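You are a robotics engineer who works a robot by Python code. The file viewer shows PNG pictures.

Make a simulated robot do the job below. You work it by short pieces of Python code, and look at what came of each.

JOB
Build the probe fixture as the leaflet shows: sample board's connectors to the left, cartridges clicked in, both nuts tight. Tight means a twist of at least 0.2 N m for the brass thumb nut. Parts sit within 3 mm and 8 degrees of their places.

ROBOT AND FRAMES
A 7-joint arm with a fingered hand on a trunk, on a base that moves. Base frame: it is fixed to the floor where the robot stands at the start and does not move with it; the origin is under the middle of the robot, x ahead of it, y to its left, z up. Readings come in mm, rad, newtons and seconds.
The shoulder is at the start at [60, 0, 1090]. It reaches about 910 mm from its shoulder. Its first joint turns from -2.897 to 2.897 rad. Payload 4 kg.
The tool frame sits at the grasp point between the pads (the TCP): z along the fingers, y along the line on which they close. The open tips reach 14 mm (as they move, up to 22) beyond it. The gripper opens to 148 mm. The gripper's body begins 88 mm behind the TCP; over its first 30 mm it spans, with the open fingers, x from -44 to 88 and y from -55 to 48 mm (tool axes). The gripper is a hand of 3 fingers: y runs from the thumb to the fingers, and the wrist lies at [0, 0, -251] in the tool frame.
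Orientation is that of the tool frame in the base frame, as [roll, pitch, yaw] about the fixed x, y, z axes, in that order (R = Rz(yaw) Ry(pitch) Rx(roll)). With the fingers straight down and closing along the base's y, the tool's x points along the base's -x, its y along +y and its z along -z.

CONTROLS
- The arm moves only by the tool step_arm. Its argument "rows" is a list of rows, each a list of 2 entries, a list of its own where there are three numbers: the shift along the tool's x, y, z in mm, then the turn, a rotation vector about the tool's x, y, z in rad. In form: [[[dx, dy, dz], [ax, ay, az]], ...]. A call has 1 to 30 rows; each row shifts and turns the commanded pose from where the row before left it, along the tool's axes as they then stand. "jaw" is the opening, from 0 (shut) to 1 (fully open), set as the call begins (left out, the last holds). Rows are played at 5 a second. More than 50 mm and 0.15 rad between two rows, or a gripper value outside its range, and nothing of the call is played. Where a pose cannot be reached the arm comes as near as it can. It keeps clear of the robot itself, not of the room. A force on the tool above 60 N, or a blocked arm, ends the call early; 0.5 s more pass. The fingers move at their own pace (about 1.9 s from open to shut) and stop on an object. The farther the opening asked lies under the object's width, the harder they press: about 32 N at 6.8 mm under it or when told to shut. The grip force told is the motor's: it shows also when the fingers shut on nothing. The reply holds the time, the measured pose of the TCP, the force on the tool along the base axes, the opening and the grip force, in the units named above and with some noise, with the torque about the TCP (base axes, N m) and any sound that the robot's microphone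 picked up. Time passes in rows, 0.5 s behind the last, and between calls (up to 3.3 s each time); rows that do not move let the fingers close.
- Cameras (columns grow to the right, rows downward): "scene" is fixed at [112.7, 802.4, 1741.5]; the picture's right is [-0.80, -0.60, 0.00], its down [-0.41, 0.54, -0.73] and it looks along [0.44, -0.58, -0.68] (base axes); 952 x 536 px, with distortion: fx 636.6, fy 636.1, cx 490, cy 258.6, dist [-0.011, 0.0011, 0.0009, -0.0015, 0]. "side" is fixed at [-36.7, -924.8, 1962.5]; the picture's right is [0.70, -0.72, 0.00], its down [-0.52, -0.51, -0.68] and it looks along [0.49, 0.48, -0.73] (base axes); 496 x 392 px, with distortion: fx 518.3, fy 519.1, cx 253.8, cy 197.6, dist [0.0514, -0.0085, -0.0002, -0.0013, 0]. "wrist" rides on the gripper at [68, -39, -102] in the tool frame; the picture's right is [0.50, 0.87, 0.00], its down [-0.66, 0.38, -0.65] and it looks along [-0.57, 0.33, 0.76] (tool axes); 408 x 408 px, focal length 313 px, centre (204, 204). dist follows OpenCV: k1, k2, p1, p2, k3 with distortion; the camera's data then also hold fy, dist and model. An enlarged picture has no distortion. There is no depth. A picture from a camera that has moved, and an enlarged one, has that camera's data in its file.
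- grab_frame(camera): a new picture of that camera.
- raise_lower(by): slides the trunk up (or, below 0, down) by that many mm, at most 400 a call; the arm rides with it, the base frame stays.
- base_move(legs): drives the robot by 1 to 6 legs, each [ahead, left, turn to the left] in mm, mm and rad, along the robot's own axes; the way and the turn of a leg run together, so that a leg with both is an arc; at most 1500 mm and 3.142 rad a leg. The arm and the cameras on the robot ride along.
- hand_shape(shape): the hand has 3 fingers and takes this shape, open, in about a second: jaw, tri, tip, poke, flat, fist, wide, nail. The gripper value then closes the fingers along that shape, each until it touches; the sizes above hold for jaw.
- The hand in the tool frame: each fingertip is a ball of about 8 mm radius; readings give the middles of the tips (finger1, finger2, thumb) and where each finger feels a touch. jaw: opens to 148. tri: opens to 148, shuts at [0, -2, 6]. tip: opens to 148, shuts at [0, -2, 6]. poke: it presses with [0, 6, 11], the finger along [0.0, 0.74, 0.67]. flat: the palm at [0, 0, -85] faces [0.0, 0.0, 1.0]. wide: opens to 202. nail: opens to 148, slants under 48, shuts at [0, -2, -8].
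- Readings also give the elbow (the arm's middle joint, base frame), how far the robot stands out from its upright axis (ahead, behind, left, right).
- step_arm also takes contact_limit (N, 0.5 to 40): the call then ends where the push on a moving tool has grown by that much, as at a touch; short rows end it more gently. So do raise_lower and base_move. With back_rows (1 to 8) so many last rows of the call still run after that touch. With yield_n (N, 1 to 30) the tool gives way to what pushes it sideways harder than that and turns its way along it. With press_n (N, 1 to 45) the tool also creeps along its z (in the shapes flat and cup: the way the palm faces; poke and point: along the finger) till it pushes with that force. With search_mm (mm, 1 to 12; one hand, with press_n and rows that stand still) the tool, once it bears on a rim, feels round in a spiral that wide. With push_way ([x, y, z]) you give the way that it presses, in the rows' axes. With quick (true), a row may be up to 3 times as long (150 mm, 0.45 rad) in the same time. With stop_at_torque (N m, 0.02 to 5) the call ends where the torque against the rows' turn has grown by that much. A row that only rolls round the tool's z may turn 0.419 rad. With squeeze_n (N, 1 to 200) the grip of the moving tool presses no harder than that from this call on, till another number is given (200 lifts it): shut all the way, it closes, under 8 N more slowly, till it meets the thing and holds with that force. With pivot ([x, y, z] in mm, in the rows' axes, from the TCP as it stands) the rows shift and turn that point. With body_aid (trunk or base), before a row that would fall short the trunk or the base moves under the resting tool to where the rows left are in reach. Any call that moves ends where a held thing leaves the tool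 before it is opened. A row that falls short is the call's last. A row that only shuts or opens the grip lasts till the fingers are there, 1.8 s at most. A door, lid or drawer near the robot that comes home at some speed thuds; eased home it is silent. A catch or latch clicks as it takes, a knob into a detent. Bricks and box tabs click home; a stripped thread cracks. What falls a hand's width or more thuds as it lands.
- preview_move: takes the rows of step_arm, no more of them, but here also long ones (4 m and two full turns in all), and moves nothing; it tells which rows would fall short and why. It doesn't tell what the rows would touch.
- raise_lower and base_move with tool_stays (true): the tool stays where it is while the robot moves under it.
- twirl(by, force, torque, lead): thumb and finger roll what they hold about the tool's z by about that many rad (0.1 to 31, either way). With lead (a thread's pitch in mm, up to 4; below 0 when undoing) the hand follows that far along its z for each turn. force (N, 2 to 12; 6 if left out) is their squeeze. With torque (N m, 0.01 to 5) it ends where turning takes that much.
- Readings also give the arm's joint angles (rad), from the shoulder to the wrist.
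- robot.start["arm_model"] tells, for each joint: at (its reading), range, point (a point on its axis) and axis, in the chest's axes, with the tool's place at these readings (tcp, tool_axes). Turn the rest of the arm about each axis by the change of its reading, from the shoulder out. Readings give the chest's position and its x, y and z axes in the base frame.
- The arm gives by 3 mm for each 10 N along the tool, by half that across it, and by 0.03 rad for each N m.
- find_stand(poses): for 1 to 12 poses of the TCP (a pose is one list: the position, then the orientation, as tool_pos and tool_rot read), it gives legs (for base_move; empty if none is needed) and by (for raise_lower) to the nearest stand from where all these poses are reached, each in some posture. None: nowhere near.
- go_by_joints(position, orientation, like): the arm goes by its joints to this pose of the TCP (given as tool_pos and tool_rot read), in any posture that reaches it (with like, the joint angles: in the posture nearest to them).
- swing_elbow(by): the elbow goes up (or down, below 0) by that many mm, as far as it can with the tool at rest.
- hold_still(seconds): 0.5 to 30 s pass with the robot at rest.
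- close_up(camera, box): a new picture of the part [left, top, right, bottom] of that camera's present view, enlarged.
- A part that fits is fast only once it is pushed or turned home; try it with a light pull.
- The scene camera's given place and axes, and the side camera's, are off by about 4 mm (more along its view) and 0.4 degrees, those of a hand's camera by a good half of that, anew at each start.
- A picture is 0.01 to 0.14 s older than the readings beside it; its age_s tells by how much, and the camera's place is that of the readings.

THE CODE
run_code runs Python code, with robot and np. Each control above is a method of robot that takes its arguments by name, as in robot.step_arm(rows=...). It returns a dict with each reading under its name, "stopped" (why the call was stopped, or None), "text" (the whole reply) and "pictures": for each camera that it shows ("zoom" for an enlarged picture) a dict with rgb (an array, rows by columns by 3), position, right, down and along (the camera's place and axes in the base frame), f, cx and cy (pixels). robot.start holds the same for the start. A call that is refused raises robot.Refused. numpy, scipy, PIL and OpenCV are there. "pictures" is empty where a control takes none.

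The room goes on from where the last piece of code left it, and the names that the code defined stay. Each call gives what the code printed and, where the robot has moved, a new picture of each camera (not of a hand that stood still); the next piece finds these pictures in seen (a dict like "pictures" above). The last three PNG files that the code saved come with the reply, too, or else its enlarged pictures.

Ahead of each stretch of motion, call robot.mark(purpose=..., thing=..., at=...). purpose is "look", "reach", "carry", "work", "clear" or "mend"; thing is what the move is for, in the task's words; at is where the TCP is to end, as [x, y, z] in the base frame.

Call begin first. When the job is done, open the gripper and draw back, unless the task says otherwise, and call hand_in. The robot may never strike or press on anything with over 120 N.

Request:
begin()

```text
The code runs in /workdir/runs/start0.
time: 0.0
tool_pos: [320.9, -233.0, 1091.9]
tool_rot: [3.141, 0.003, 3.141]
wrist_force: [0.4, -0.3, 0.4]
ft_torque: [0.04, 0.02, -0.04]
gripper_width: 147.8
grip_force: 0.0
shape: jaw
fingertips: [[70.0, 41.5, 5.9], [-71.5, 41.2, 6.2], [-0.1, -82.5, 5.5]]
joint angles: [-0.988, -0.419, -1.407, 1.953, -0.431, 1.288, -1.848]
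elbow: [20.3, -128.0, 1400.6]
trunk travel left (down, up): [-525.0, 65.0]
robot x, y, heading: [2.3, 1.3, 0.002]
stands out: [404.0, 285.0, 307.0, 323.0]
chest position: [-0.5, 0.7, 1089.8]
chest axes: [[1.0, 0.0, 0.0], [0.0, 1.0, 0.0], [0.0, 0.0, 1.0]]
at 0 s; pictures: scene, wrist, side
```

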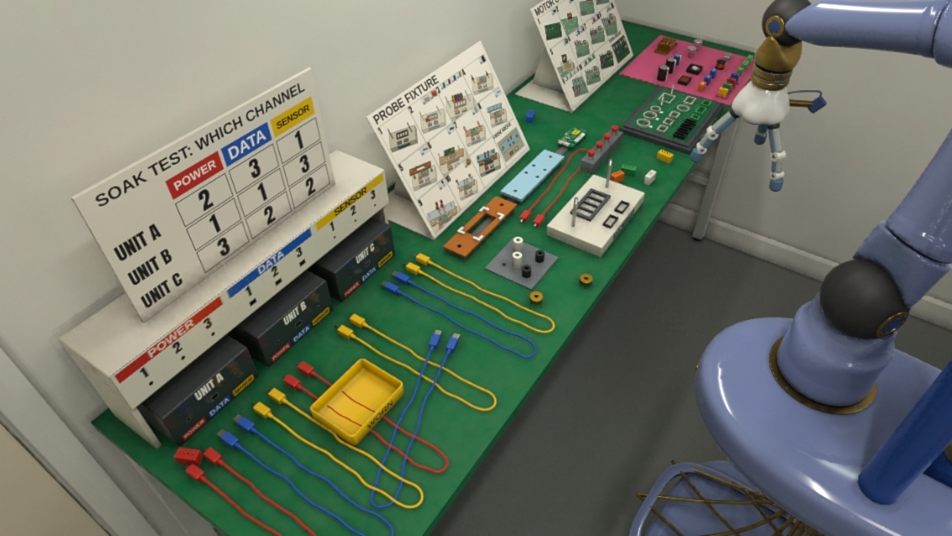

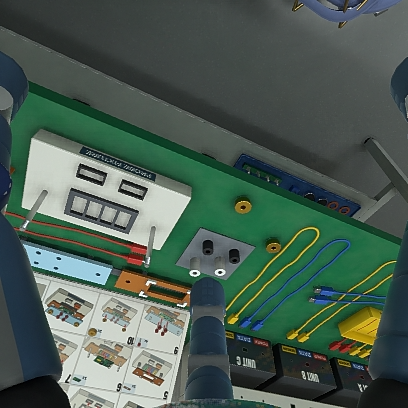

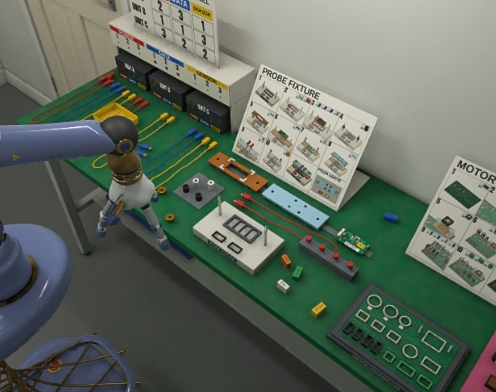

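```python
from PIL import Image
def save(p,name):
    Image.fromarray(np.asarray(p['rgb']).astype('uint8')).save(name)
r=robot.close_up(camera='scene',box=[360,35,540,240]); z1=r['pictures']['zoom']; save(z1,'a.png'); print(z1['rgb'].shape, r['text'])
r=robot.close_up(camera='side',box=[225,55,385,215]); z2=r['pictures']['zoom']; save(z2,'b.png'); print(z2['rgb'].shape)
r=robot.close_up(camera='scene',box=[430,100,700,320]); z3=r['pictures']['zoom']; save(z3,'c.png'); print(z3['rgb'].shape)
print(robot.start.keys()); print(robot.start['arm_model'])
```

```text
(537, 952, 3) 2.61 times; it has an f, cx and cy of its own
(388, 496, 3)
(537, 952, 3)
dict_keys(['stopped', 'text', 'time', 'tool_pos', 'tool_rot', 'wrist_force', 'ft_torque', 'gripper_width', 'grip_force', 'shape', 'fingertips', 'joint angles', 'elbow', 'trunk travel left (down, up)', 'robot x, y, heading', 'stands out', 'chest position', 'chest axes', 'pictures', 'arm_model'])
{'at': [-0.98733, -0.41888, -1.40674, 1.95215, -0.43092, 1.28858, -1.84761], 'range': [[-2.86234, 2.86234], [-1.46608, 2.05949], [-2.56563, 2.56563], [0.03491, 2.56563], [-2.86234, 2.86234], [-2.00713, 2.00713], [-3.00197, 3.00197]], 'point': [[60.0, 0.0, -161.7], [60.0, 0.0, 0.2], [37.4, -34.3, 92.4], [17.7, -129.5, 310.1], [118.0, -173.9, 313.2], [321.2, -231.6, 252.0], [321.2, -231.6, 182.0]], 'axis': [[0.0, 0.0, -1.0], [-0.8346, 0.5509, 0.0], [-0.224, -0.3394, 0.9136], [0.3603, 0.8422, 0.4012], [0.9239, -0.2626, -0.2784], [0.2734, 0.9619, 0.0], [0.0001, -0.0001, -1.0]], 'slides': [False, False, False, False, False, False, False], 'tcp': [321.2, -231.7, 1.3], 'tool_axes': [[-1.0, 0.0001, -0.0001], [0.0001, 1.0, -0.0001], [0.0001, -0.0001, -1.0]]}
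at 0 s; pictures: a.png, b.png, c.png
```

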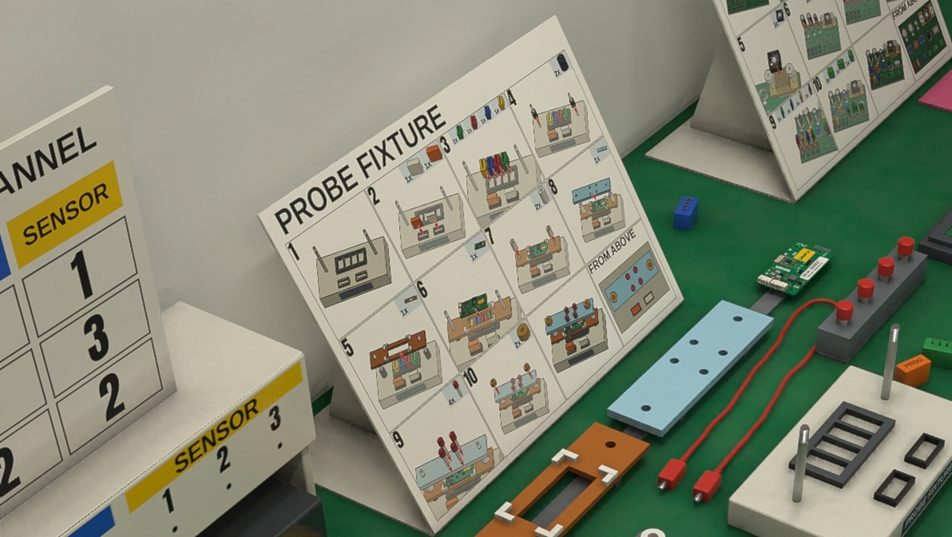

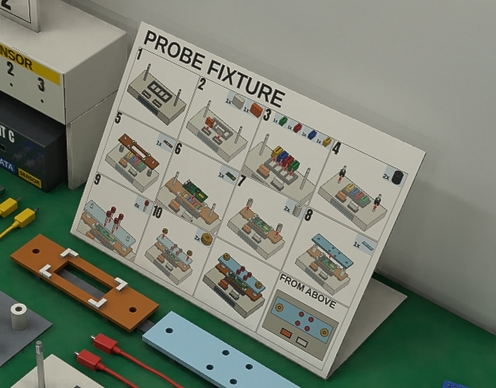

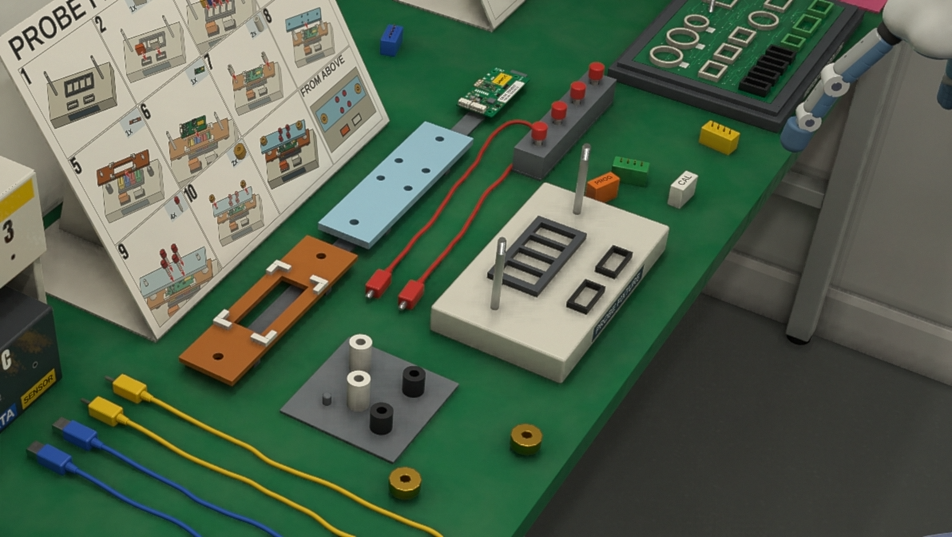

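```python
r=robot.close_up(camera='scene',box=[360,80,470,170]); z1=r['pictures']['zoom']; save(z1,'a.png'); print(z1['rgb'].shape, r['text'])
r=robot.close_up(camera='scene',box=[420,45,530,135]); z2=r['pictures']['zoom']; save(z2,'b.png'); print(z2['rgb'].shape)
r=robot.close_up(camera='scene',box=[395,145,505,235]); z3=r['pictures']['zoom']; save(z3,'c.png'); print(z3['rgb'].shape)
```

```text
(537, 952, 3) 5.94 times; it has an f, cx and cy of its own
(537, 952, 3)
(537, 952, 3)
at 0 s; pictures: a.png, b.png, c.png
```

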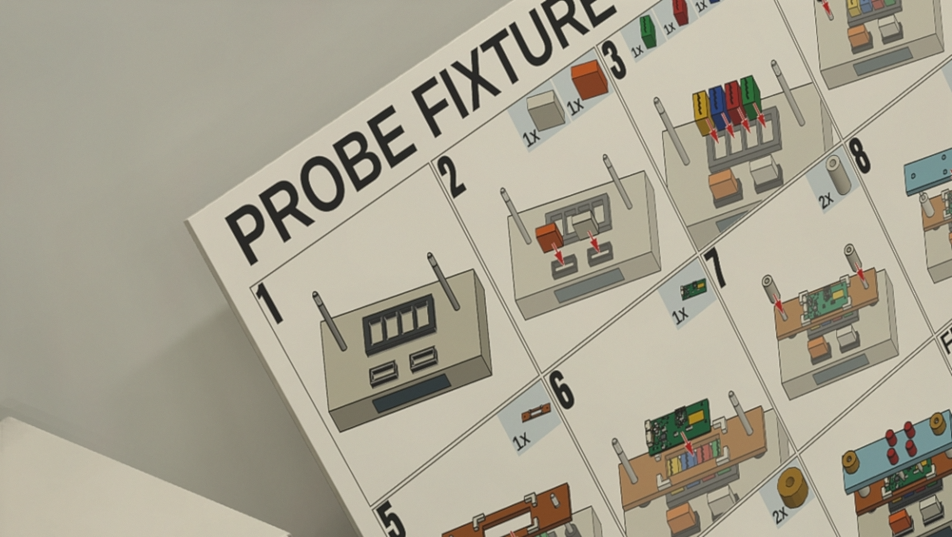

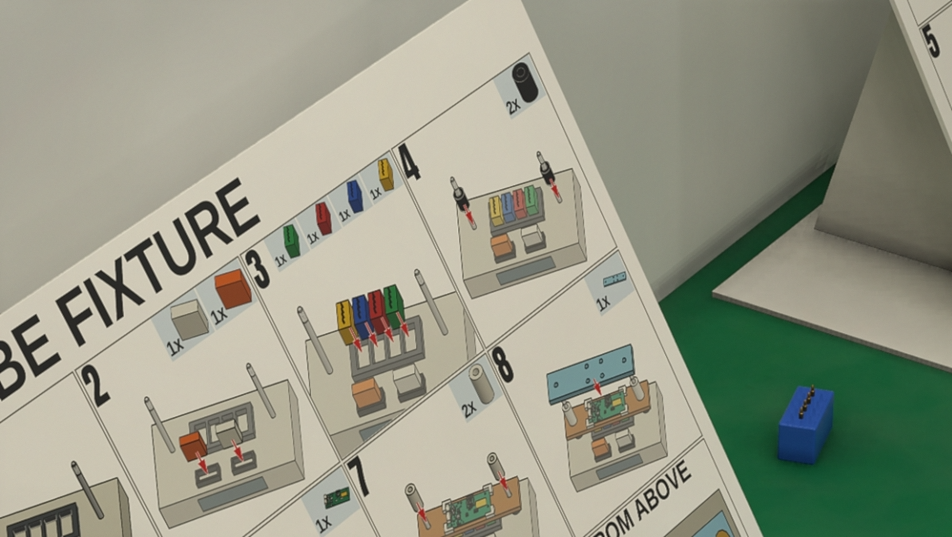

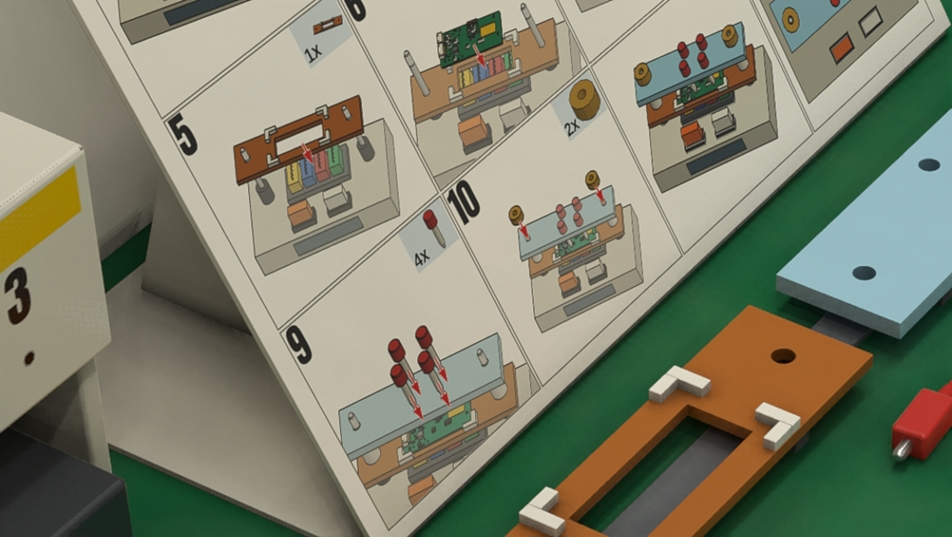

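```python
import cv2
def zoom(cam,box,n=1):
    ims=[]
    for i in range(n):
        p=robot.close_up(camera=cam,box=[float(b) for b in box])['pictures']['zoom']
        ims.append(np.asarray(p['rgb']).astype(float))
    p=dict(p); p['rgb']=np.mean(ims,0).round().astype('uint8')
    return p
z=zoom('scene',[440,100,550,190],3); save(z,'a.png')
print({k:v for k,v in z.items() if k!='rgb'})
z=zoom('side',[285,140,365,203],3); Image.fromarray(z['rgb']).resize((992,776),Image.LANCZOS).save('b.png')
z=zoom('scene',[130,400,290,490],3); save(z,'c.png')
print({k:v for k,v in robot.start['pictures']['scene'].items() if k!='rgb'})
print({k:v for k,v in robot.start['pictures']['wrist'].items() if k!='rgb'})
```

```text
{'position': array([ 112.7,  802.4, 1741.5]), 'right': array([-0.7985, -0.602 ,  0.    ]), 'down': array([-0.4101,  0.544 , -0.732 ]), 'along': array([ 0.4407, -0.5845, -0.6813]), 'f': 3784.0, 'cx': 445.6, 'cy': 944.9, 'age_s': 0.094}
{'position': array([ 112.7,  802.4, 1741.5]), 'right': array([-0.7985, -0.602 ,  0.    ]), 'down': array([-0.4101,  0.544 , -0.732 ]), 'along': array([ 0.4407, -0.5845, -0.6813]), 'f': 636.6, 'cx': 490.0, 'cy': 258.6, 'fy': 636.1, 'dist': array([-0.011 ,  0.0011,  0.0009, -0.0015,  0.    ]), 'model': 'radial', 'age_s': 0.094}
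{'position': array([ 253.9, -270.2, 1193.1]), 'right': array([-0.5001,  0.866 ,  0.0017]), 'down': array([0.6558, 0.3775, 0.6537]), 'along': array([ 0.5655,  0.328 , -0.7567]), 'f': 313.4, 'cx': 204.0, 'cy': 204.0, 'age_s': 0.101}
at 0 s; pictures: a.png, b.png, c.png
```

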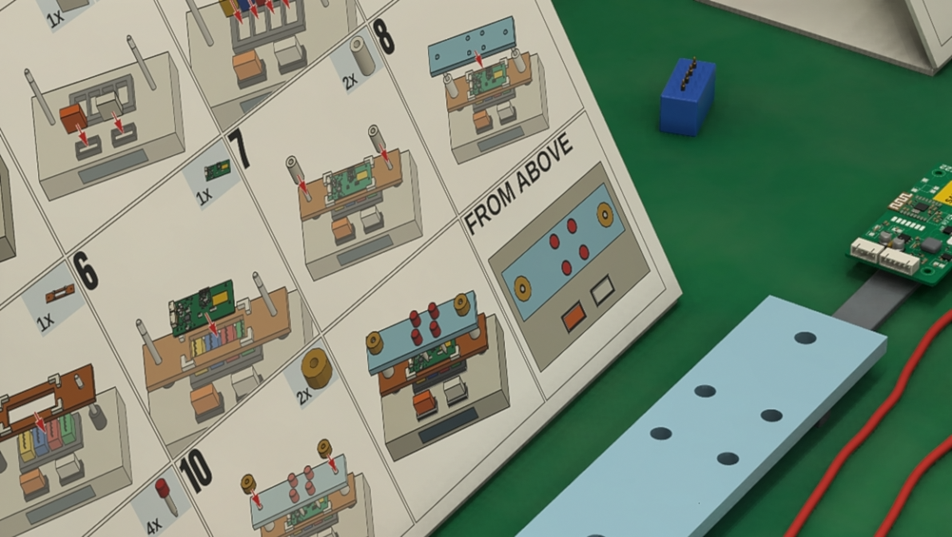

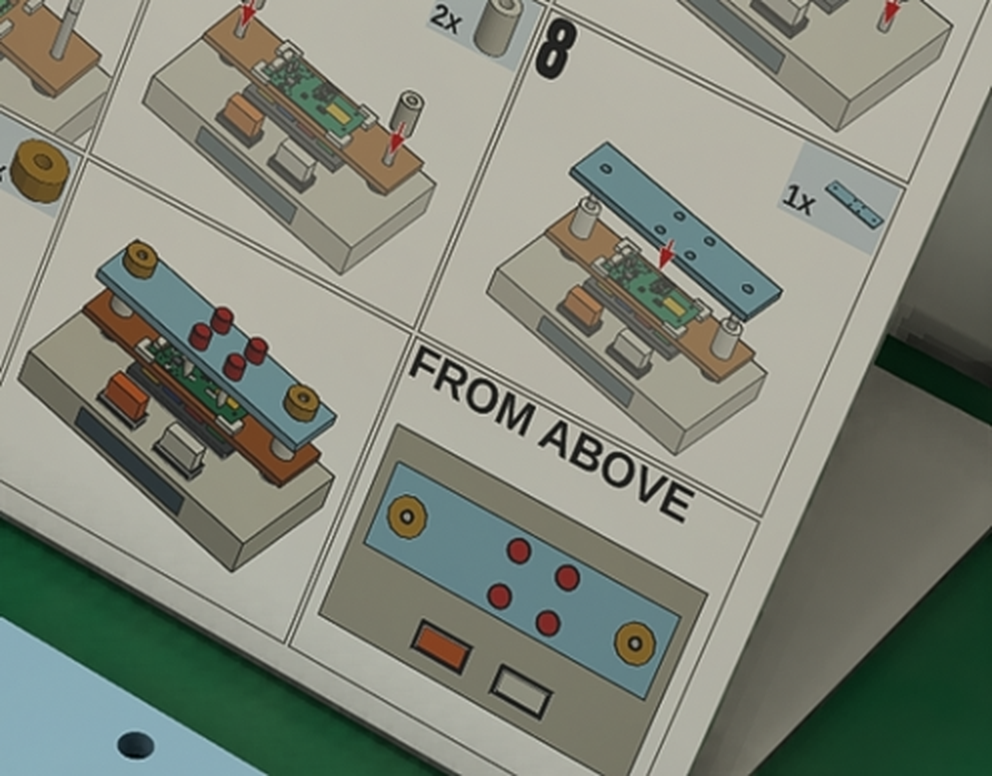

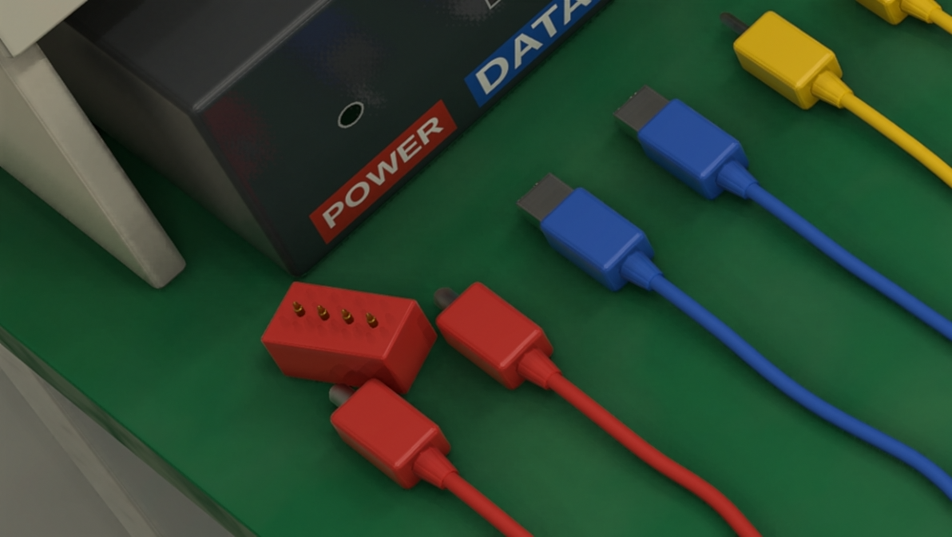

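```python
from scipy.spatial.transform import Rotation as Rot
from scipy.optimize import least_squares
def camR(p): return np.array([p['right'],p['down'],p['along']],float)
def proj(p,X):
    X=np.atleast_2d(np.array(X,float)); c=(X-np.array(p['position']))@camR(p).T
    x=c[:,0]/c[:,2]; y=c[:,1]/c[:,2]
    if 'dist' in p and p['dist'] is not None:
        k1,k2,p1,p2,k3=p['dist']; r2=x*x+y*y; s=1+k1*r2+k2*r2*r2+k3*r2**3
        x,y=x*s+2*p1*x*y+p2*(r2+2*x*x), y*s+p1*(r2+2*y*y)+2*p2*x*y
    return np.stack([p['f']*x+p['cx'],p.get('fy',p['f'])*y+p['cy']],1)
def ray(p,uv):
    x=(uv[0]-p['cx'])/p['f']; y=(uv[1]-p['cy'])/p.get('fy',p['f'])
    if 'dist' in p and p['dist'] is not None:
        x,y=cv2.undistortPoints(np.array([[[x,y]]],float),np.eye(3),np.array(p['dist'],float))[0,0]
    d=np.array([x,y,1])@camR(p); return np.array(p['position'],float),d/np.linalg.norm(d)
def onz(p,uv,z):
    o,d=ray(p,uv); return o+d*(z-o[2])/d[2]
def tri(*obs):
    A=np.zeros((3,3));b=np.zeros(3);rs=[]
    for p,uv in obs:
        o,d=ray(p,uv); M=np.eye(3)-np.outer(d,d); A+=M;b+=M@o; rs.append((o,M))
    X=np.linalg.solve(A,b); return X,[round(float(np.linalg.norm(M@(X-o))),2) for o,M in rs]
np.set_printoptions(precision=2,suppress=True)
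S1=zoom('scene',[515,155,675,260],4); save(S1,'a.png')
D1=zoom('side',[190,195,290,280],4); Image.fromarray(D1['rgb']).resize((D1['rgb'].shape[1]*2,D1['rgb'].shape[0]*2),Image.LANCZOS).save('b.png')
print(D1['rgb'].shape)
```

```text
(388, 496, 3)
at 0 s; pictures: a.png, b.png
```

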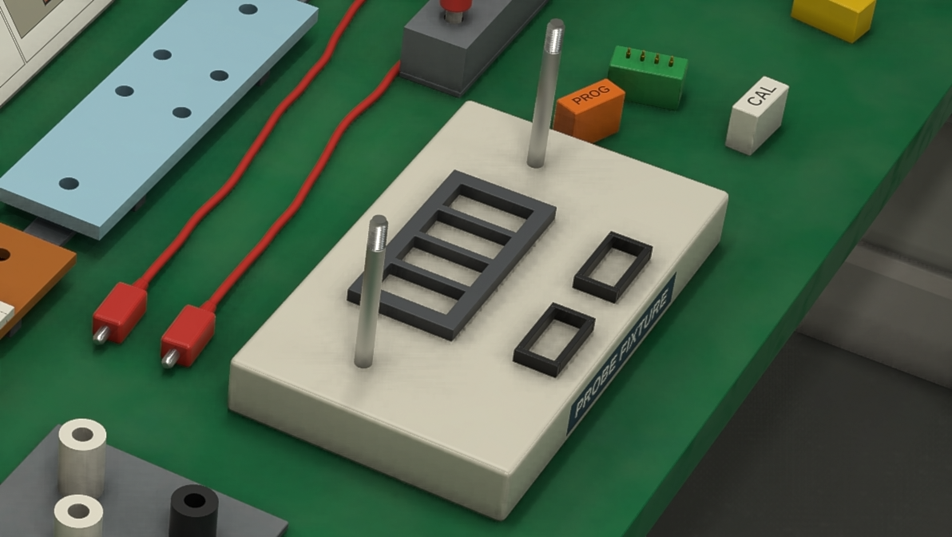

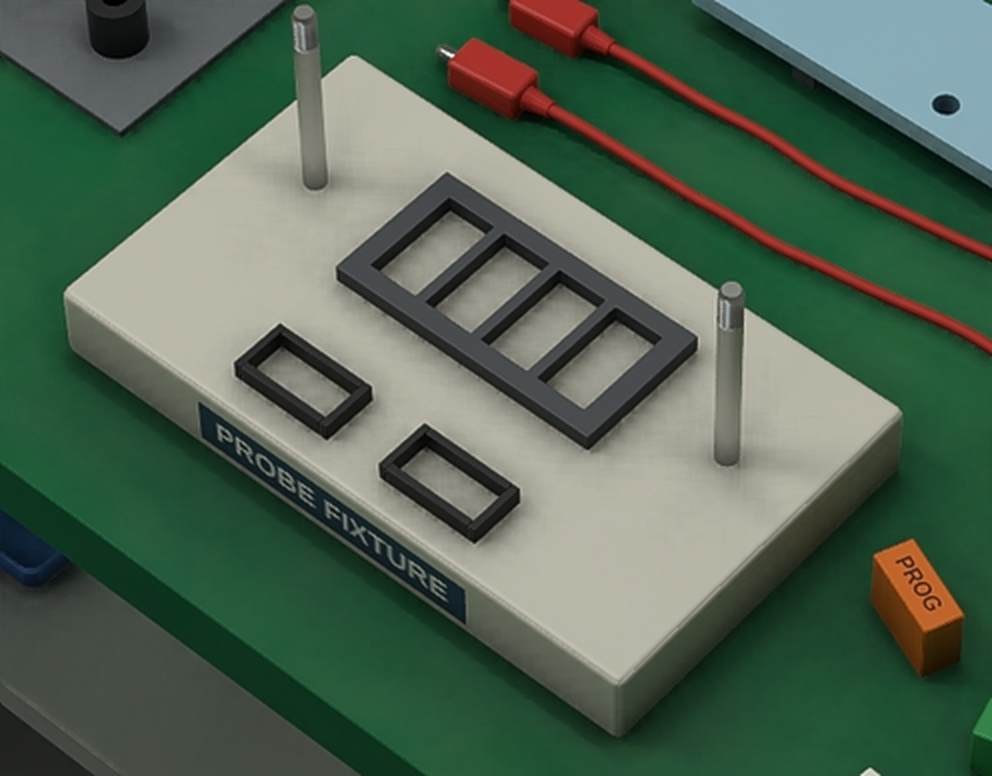

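```python
def h(uv,k=2): return (uv[0]/k,uv[1]/k)
pairs={
'postL_top':((379,219),(304,11)),
'postR_top':((555,22),(731,289)),
'postL_base':((363.5,362),(315.5,183)),
'postR_base':((536,162),(727,458)),
'fr_BL':((348,289),(446,173)),
'fr_BR':((456,170),(697,339)),
'fr_FR':((556,208),(589,437)),
'fr_FL':((452,329),(337,267)),
'base_FL':((507,474),(66,295)),
'base_FR':((727,193),(620,683)),
'base_BR':((470,101),(902,411)),
'base_BL':((231,361),(353,56)),
'base_FLb':((503,520),(69,345)),
's1_BL':((514,349),(280,324)),
's1_FR':((595,319),(328,425)),
's1_FL':((556,365),(235,365)),
's1_BR':((554,303),(372,390)),
's2_BL':((574,276),(425,424)),
's2_FR':((653,247),(474,529)),
's2_FL':((614,291),(380,466)),
's2_BR':((612,232),(520,492)),
}
for k,(a,b) in pairs.items():
    print(k,*tri((S1,a),(D1,h(b))))
```

```text
postL_top [ 608.76 -165.93  914.07] [6.24, 6.24]
postR_top [ 619.49 -334.98  915.51] [7.03, 7.03]
postL_base [ 608.24 -166.72  836.  ] [6.62, 6.62]
postR_base [ 618.63 -336.03  838.  ] [6.97, 6.97]
fr_BL [ 635.92 -197.65  843.03] [6.74, 6.74]
fr_BR [ 641.87 -301.09  843.85] [6.76, 6.76]
fr_FR [ 591.63 -304.18  843.63] [6.37, 6.37]
fr_FL [ 585.31 -201.41  843.06] [6.65, 6.65]
base_FL [ 523.83 -143.69  833.53] [6.4, 6.4]
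base_FR [ 537.84 -369.91  836.94] [6.56, 6.56]
base_BR [ 668.71 -361.08  837.  ] [6.56, 6.56]
base_BL [ 655.24 -134.26  834.36] [6.73, 6.73]
base_FLb [ 522.46 -143.06  809.08] [5.9, 5.9]
s1_BL [ 557.18 -205.76  843.23] [6.45, 6.45]
s1_FR [ 539.76 -245.1   843.4 ] [5.84, 5.84]
s1_FL [ 537.25 -207.52  842.88] [6.79, 6.79]
s1_BR [ 559.11 -244.33  842.89] [6.39, 6.39]
s2_BL [ 560.93 -265.53  843.57] [6.46, 6.46]
s2_FR [ 542.91 -304.56  844.3 ] [6.09, 6.09]
s2_FL [ 541.32 -267.03  843.19] [6.98, 6.98]
s2_BR [ 562.82 -303.98  843.47] [6.44, 6.44]
at 0 s; pictures: none, as the robot has not moved
```

```python
st=robot.start
def Rof(rpy): return Rot.from_euler('xyz',rpy).as_matrix()
R0=Rof(st['tool_rot']); P0=np.array(st['tool_pos'])
tips0=P0+np.array(st['fingertips'])@R0.T
print(tips0)
SC=st['pictures']['scene']; SD=st['pictures']['side']
print(proj(SC,tips0),proj(SD,tips0))
def show(p,name,pts=None,k=1,r=4,col=(255,0,255)):
    im=np.asarray(p['rgb']).copy()
    if k!=1: im=cv2.resize(im,None,fx=k,fy=k,interpolation=cv2.INTER_CUBIC)
    if pts is not None:
        for uv in proj(p,pts):
            if np.all(np.abs(uv)<1e4): cv2.circle(im,(int(round(uv[0]*k*16-8)),int(round(uv[1]*k*16-8))),int(r*16),col,1,cv2.LINE_AA,4)
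    Image.fromarray(im).save(name)
S2=zoom('scene',[660,90,840,200],3); show(S2,'a.png',tips0)
D2=zoom('side',[85,170,195,260],3); show(D2,'b.png',tips0,2)
W0=zoom('wrist',[0,0,408,408],3); show(W0,'c.png',None,2.5)
print({k:v for k,v in W0.items() if k!='rgb'})
```

```text
[[ 250.94 -191.46 1085.81]
 [ 392.44 -191.84 1085.94]
 [ 320.97 -315.5  1086.35]]
[[774.04 190.39]
 [696.81 161.83]
 [759.44 144.94]] [[104.29 231.82]
 [156.2  197.71]
 [166.05 244.86]]
{'position': array([ 253.9, -270.2, 1193.1]), 'right': array([-0.5 ,  0.87,  0.  ]), 'down': array([0.66, 0.38, 0.65]), 'along': array([ 0.57,  0.33, -0.76]), 'f': 313.4, 'cx': 204.0, 'cy': 204.0, 'age_s': 0.101}
at 0 s; pictures: a.png, b.png, c.png
```

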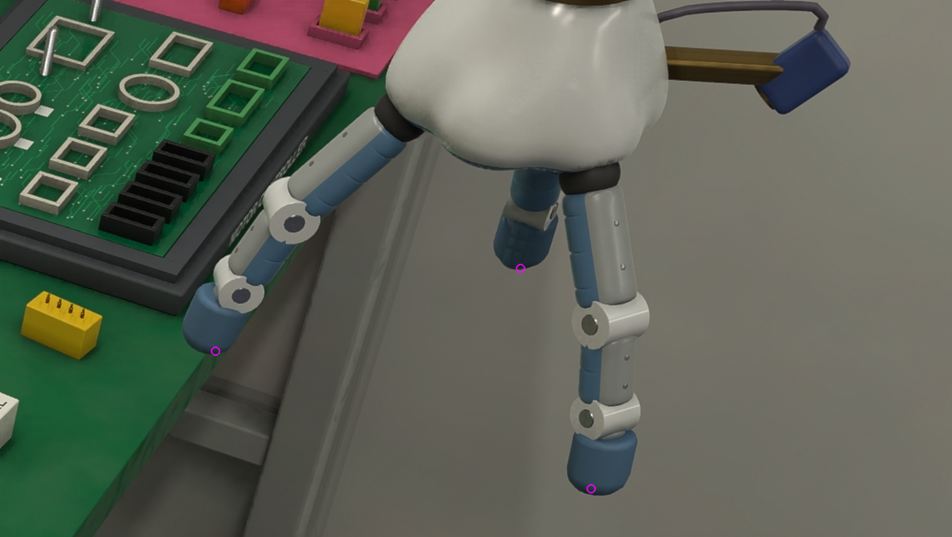

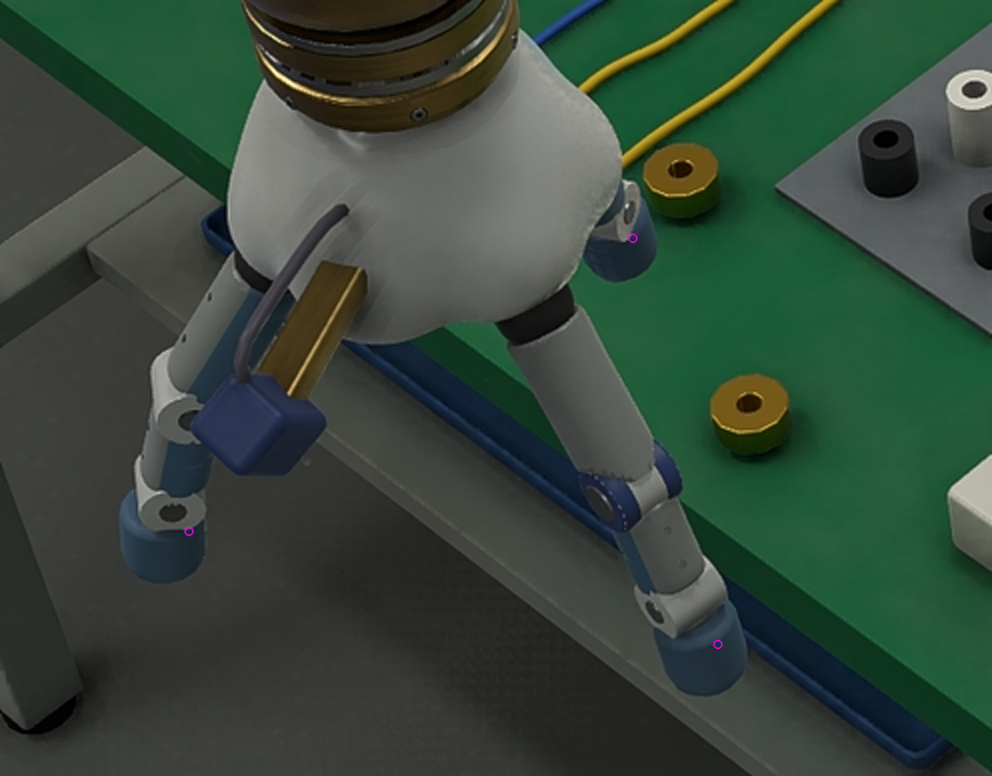

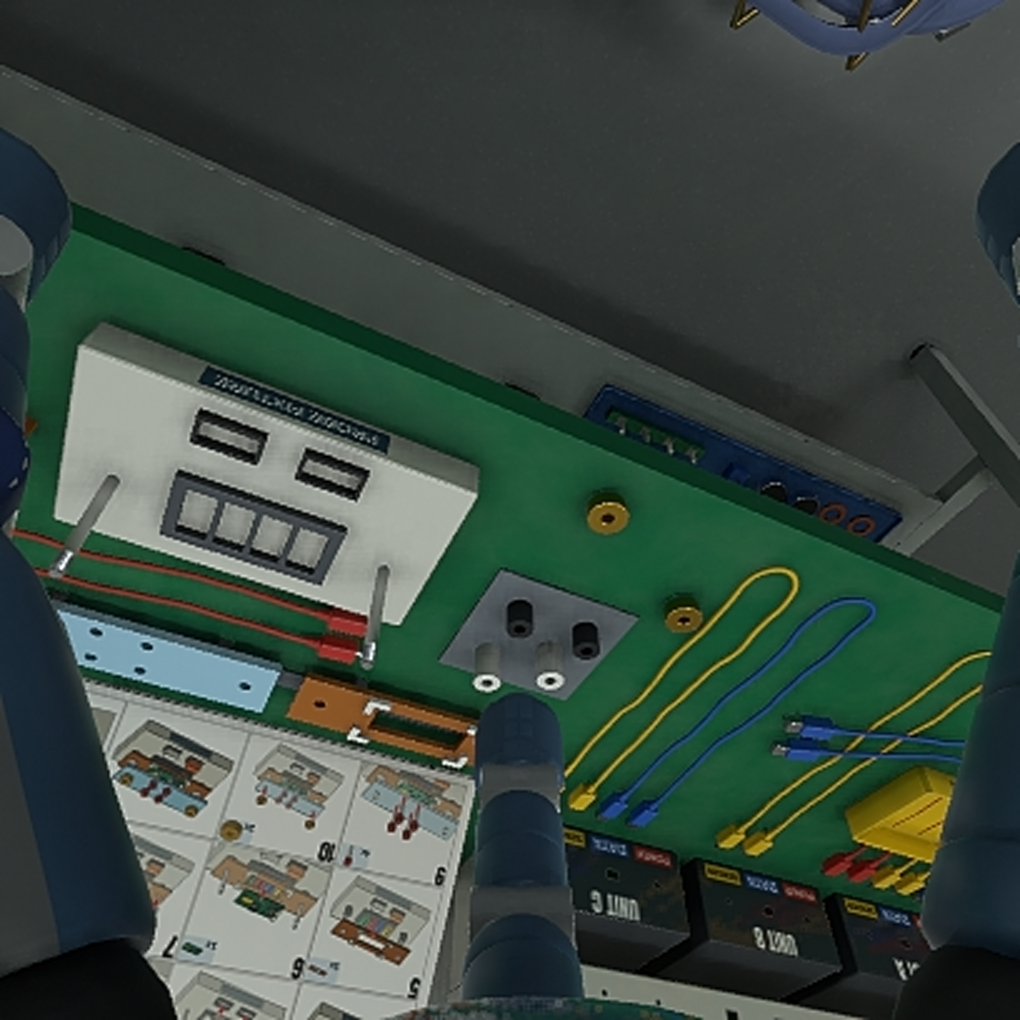

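```python
S3=zoom('scene',[440,215,600,305],4); show(S3,'a.png')
D3=zoom('side',[150,145,260,231],4); show(D3,'b.png',None,2)
W1=zoom('wrist',[130,180,300,350],4); show(W1,'c.png',None,2.5)
```

```text
at 0 s; pictures: a.png, b.png, c.png
```

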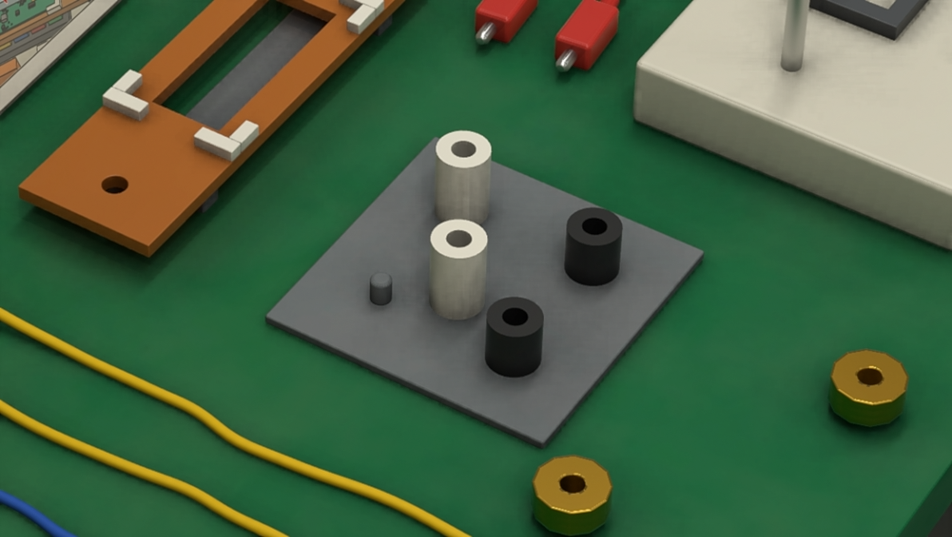

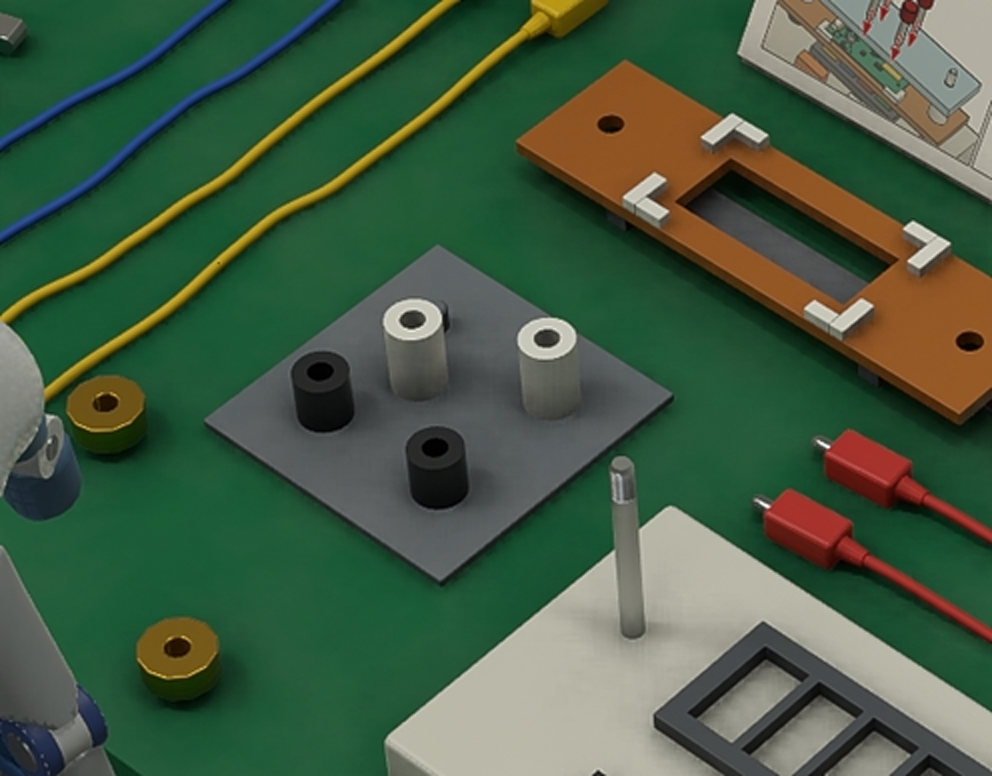

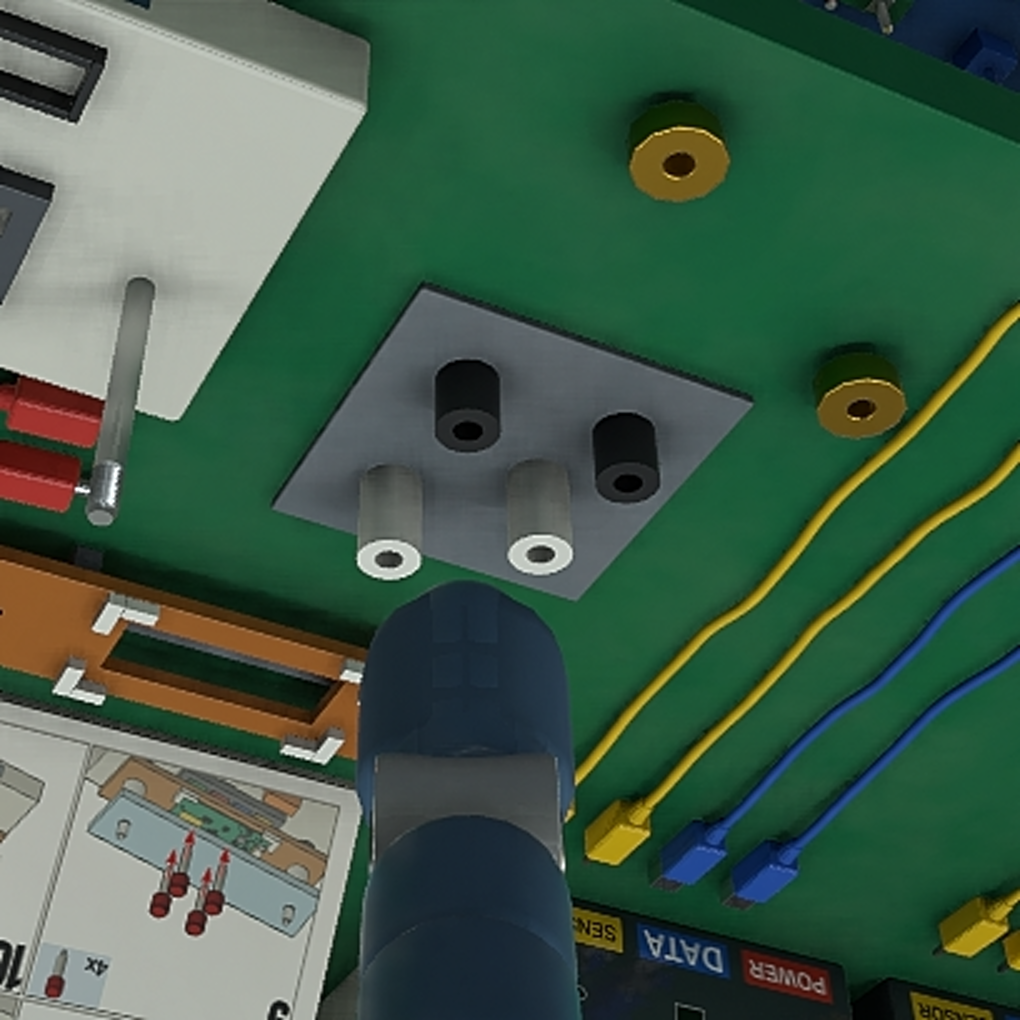

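```python
S4=zoom('scene',[515,105,680,198],4); show(S4,'a.png')
D4=zoom('side',[270,205,410,322],4); show(D4,'b.png',None,2)
W2=zoom('wrist',[10,120,200,310],4); show(W2,'c.png',None,2.5)
```

```text
at 0 s; pictures: a.png, b.png, c.png
```

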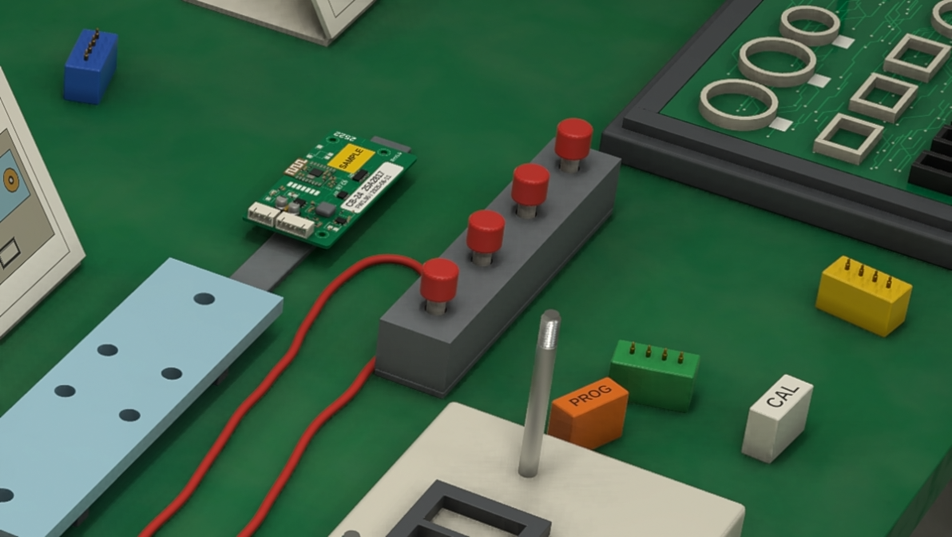

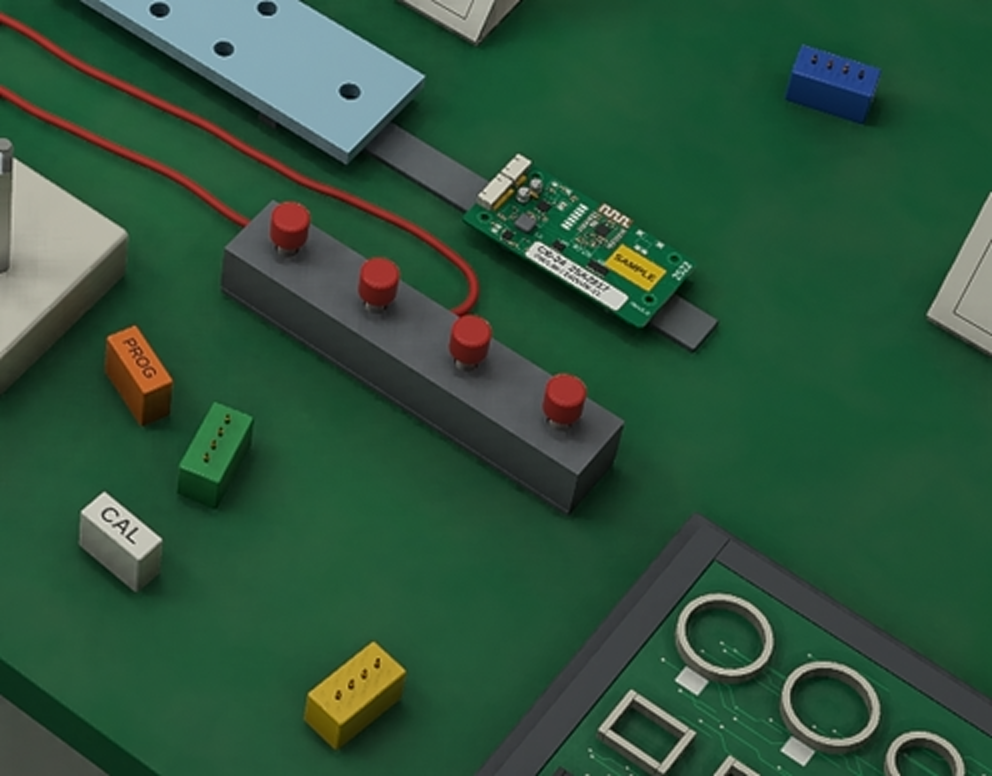

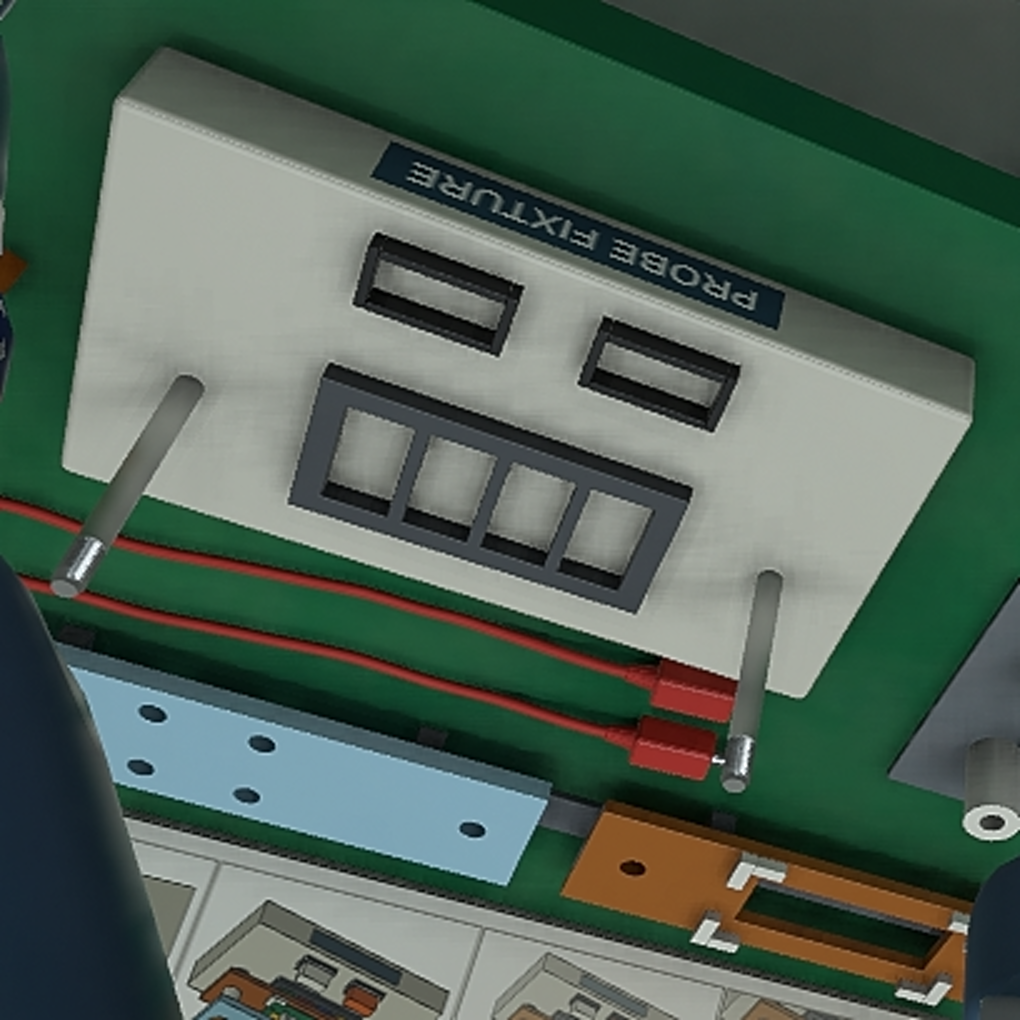

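```python
OBS=[]  # (name, pic, camtype, uv, sigma px)
def add(p,ct,k,d,sig=1.0):
    for n,uv in d.items(): OBS.append((n,p,ct,(uv[0]/k,uv[1]/k),sig))
add(S1,'scene',1,{k:v[0] for k,v in pairs.items() if k[:2] in('fr','s1','s2') or k.endswith('_top')},1.3)
add(D1,'side',2,{k:v[1] for k,v in pairs.items() if k[:2] in('fr','s1','s2') or k.endswith('_top')},1.0)
add(S1,'scene',1,{'postL_base':(363.5,362),'postR_base':(536,162),'hL':(69,183.5),'h1':(124.5,91),'h2':(162,54.5),'h3':(181.5,112.5),'h4':(219,75.5),'hR':(248,9)},1.0)
add(D1,'side',2,{'postL_base':(315.5,181),'postR_base':(727,457),'h3':(946,104.5)},1.0)
add(S3,'scene',1,{'w1':(463.5,149),'w2':(459,238.5),'b1':(594.5,226),'b2':(515,316.5),'n1':(869.5,375.5),'n2':(572.5,483),'oL':(115,184.5),'g_FR':(703,254),'g_FL':(543,441),'g_BL':(266,317)},0.8)
add(D3,'side',2,{'w1':(547,338),'w2':(412.5,319),'b1':(435,447),'b2':(320.5,371.5),'n1':(177,646.5),'n2':(105,402),'oL':(610.5,124),'oR':(970,341),'g_FR':(441,580),'g_FL':(205,421),'g_BL':(438,245),'g_BR':(673,396),'postL_top':(622,464)},0.6)
add(W1,'wrist',2.5,{'w1':(388.5,559),'w2':(540.5,554),'b1':(467,430),'b2':(627.5,482.5),'n1':(679,164),'n2':(861,408),'g_FR':(423,287),'g_FL':(753,403),'g_BL':(578,600),'g_BR':(272,508),'postL_top':(100.5,517)},0.6)
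add(S4,'scene',1,{'hR':(204,299),'h2':(107.5,350),'h1':(65,391),'h4':(171.5,373.5),'h3':(129.5,415),'p1':(440,269),'p2':(486,220.5),'p3':(531,174),'p4':(575,128.5),'postR_top':(551,315),
  'y_a':(841,256),'y_b':(912,285),'y_c':(893,304),'y_d':(822,273),'cal_BR':(786,375),'cal_FR':(813,384),'cal_FL':(773,427),'cal_BL':(747,416),'bl_BL':(65,65),'bl_FL':(100,69),'bl_FR':(118,33),'bl_BR':(84,29)},1.0)
add(D4,'side',2,{'hR':(349.5,91.5),'h2':(267,8.5),'h3':(159.5,9.5),'h4':(223.5,48.5),'p1':(291,215),'p2':(380,271),'p3':(471.5,329.5),'p4':(565,388.5),
  'y_a':(405,670),'y_b':(336,722),'y_c':(307,694),'y_d':(375,642),'cal_BR':(162,541),'cal_FR':(138,562),'cal_FL':(80,513),'cal_BL':(104,492),'bl_BL':(803,45),'bl_FL':(791,71),'bl_FR':(869,92),'bl_BR':(880,66)},0.7)
add(W2,'wrist',2.5,{'fr_FR':(326,377),'fr_FL':(691,498),'fr_BL':(637,613),'fr_BR':(289,502),'postR_top':(65,588),'postL_top':(734,785),'hL':(472,830),'h1':(246.5,795.5),'h2':(141,767),'h3':(261.5,744),'h4':(153,713.5),'oR':(632,868),'postR_base':(189,388),'postL_base':(769,581)},0.7)
for n in sorted(set(o[0] for o in OBS)):
    ob=[(o[1],o[3]) for o in OBS if o[0]==n]
    print(n,*tri(*ob))
```

```text
b1 [620.31 -53.49 829.78] [7.11, 5.76, 2.97]
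b2 [616.89   1.1  829.41] [6.88, 5.81, 2.76]
bl_BL [ 961.99 -498.42  828.43] [8.32, 8.32]
bl_BR [ 973.25 -530.26  829.9 ] [7.79, 7.79]
bl_FL [ 945.07 -503.71  829.52] [8.62, 8.62]
bl_FR [ 956.71 -535.55  830.82] [8.02, 8.02]
cal_BL [ 569.97 -437.78  829.28] [6.05, 6.05]
cal_BR [ 568.02 -470.29  832.35] [6.75, 6.75]
cal_FL [ 557.05 -437.4   828.91] [6.67, 6.67]
cal_FR [ 554.85 -470.14  832.87] [7.37, 7.37]
fr_BL [ 634.89 -194.79  842.71] [8.01, 6.26, 4.21]
fr_BR [ 641.31 -297.62  842.82] [8.27, 6.44, 5.03]
fr_FL [ 584.05 -198.52  842.52] [8.27, 5.86, 4.56]
fr_FR [ 591.   -300.47  842.64] [7.98, 6.15, 5.26]
g_BL [698.73  36.58 808.63] [7.07, 5.95, 3.26]
g_BR [703.17 -76.29 806.27] [3.53, 3.53]
g_FL [585.56  27.98 809.29] [6.81, 6.02, 2.87]
g_FR [592.95 -84.37 809.06] [6.66, 5.59, 3.19]
h1 [ 812.99 -275.32  830.44] [4.33, 4.28, 8.62]
h2 [ 814.33 -312.8   827.61] [7.04, 6.91, 8.64, 7.31]
h3 [ 779.04 -279.72  826.38] [8.19, 6.67, 8.18, 6.62, 6.04]
h4 [ 782.4  -314.77  827.82] [6.82, 6.79, 8.41, 7.18]
hL [ 791.08 -199.48  828.63] [5.89, 5.89]
hR [ 802.98 -372.92  829.5 ] [5.09, 4.97, 10.06]
n1 [507.26 -54.96 822.46] [6.43, 5.67, 2.69]
n2 [560.69  48.17 821.64] [6.42, 5.54, 2.27]
oL [776.04  25.12 822.76] [6.64, 6.64]
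oR [ 784.06 -140.47  819.19] [2.98, 2.98]
p1 [ 709.09 -413.76  859.14] [6.99, 6.99]
p2 [ 711.91 -458.32  859.57] [7.13, 7.13]
p3 [ 714.51 -503.03  859.79] [7.28, 7.28]
p4 [ 716.86 -547.41  860.63] [7.33, 7.33]
postL_base [ 607.37 -163.89  836.67] [7.2, 6.24, 3.52]
postL_top [ 606.69 -163.39  912.44] [9.08, 4.14, 4.75, 2.75, 2.72]
postR_base [ 618.34 -332.21  837.03] [8.31, 6.7, 5.22]
postR_top [ 620.35 -332.36  915.31] [6.75, 7.95, 5.93, 6.67]
s1_BL [ 557.18 -205.76  843.23] [6.45, 6.45]
s1_BR [ 559.11 -244.33  842.89] [6.39, 6.39]
s1_FL [ 537.25 -207.52  842.88] [6.79, 6.79]
s1_FR [ 539.76 -245.1   843.4 ] [5.84, 5.84]
s2_BL [ 560.93 -265.53  843.57] [6.46, 6.46]
s2_BR [ 562.82 -303.98  843.47] [6.44, 6.44]
s2_FL [ 541.32 -267.03  843.19] [6.98, 6.98]
s2_FR [ 542.91 -304.56  844.3 ] [6.09, 6.09]
w1 [675.03 -49.67 839.43] [7.36, 5.85, 3.2]
w2 [649.21 -10.39 839.43] [7.06, 5.76, 2.9]
y_a [ 591.09 -572.75  829.37] [7.21, 7.21]
y_b [ 555.06 -568.79  830.64] [7.17, 7.17]
y_c [ 556.83 -552.94  828.92] [6.54, 6.54]
y_d [ 592.69 -556.7   828.51] [6.81, 6.81]
at 0 s; pictures: none, as the robot has not moved
```

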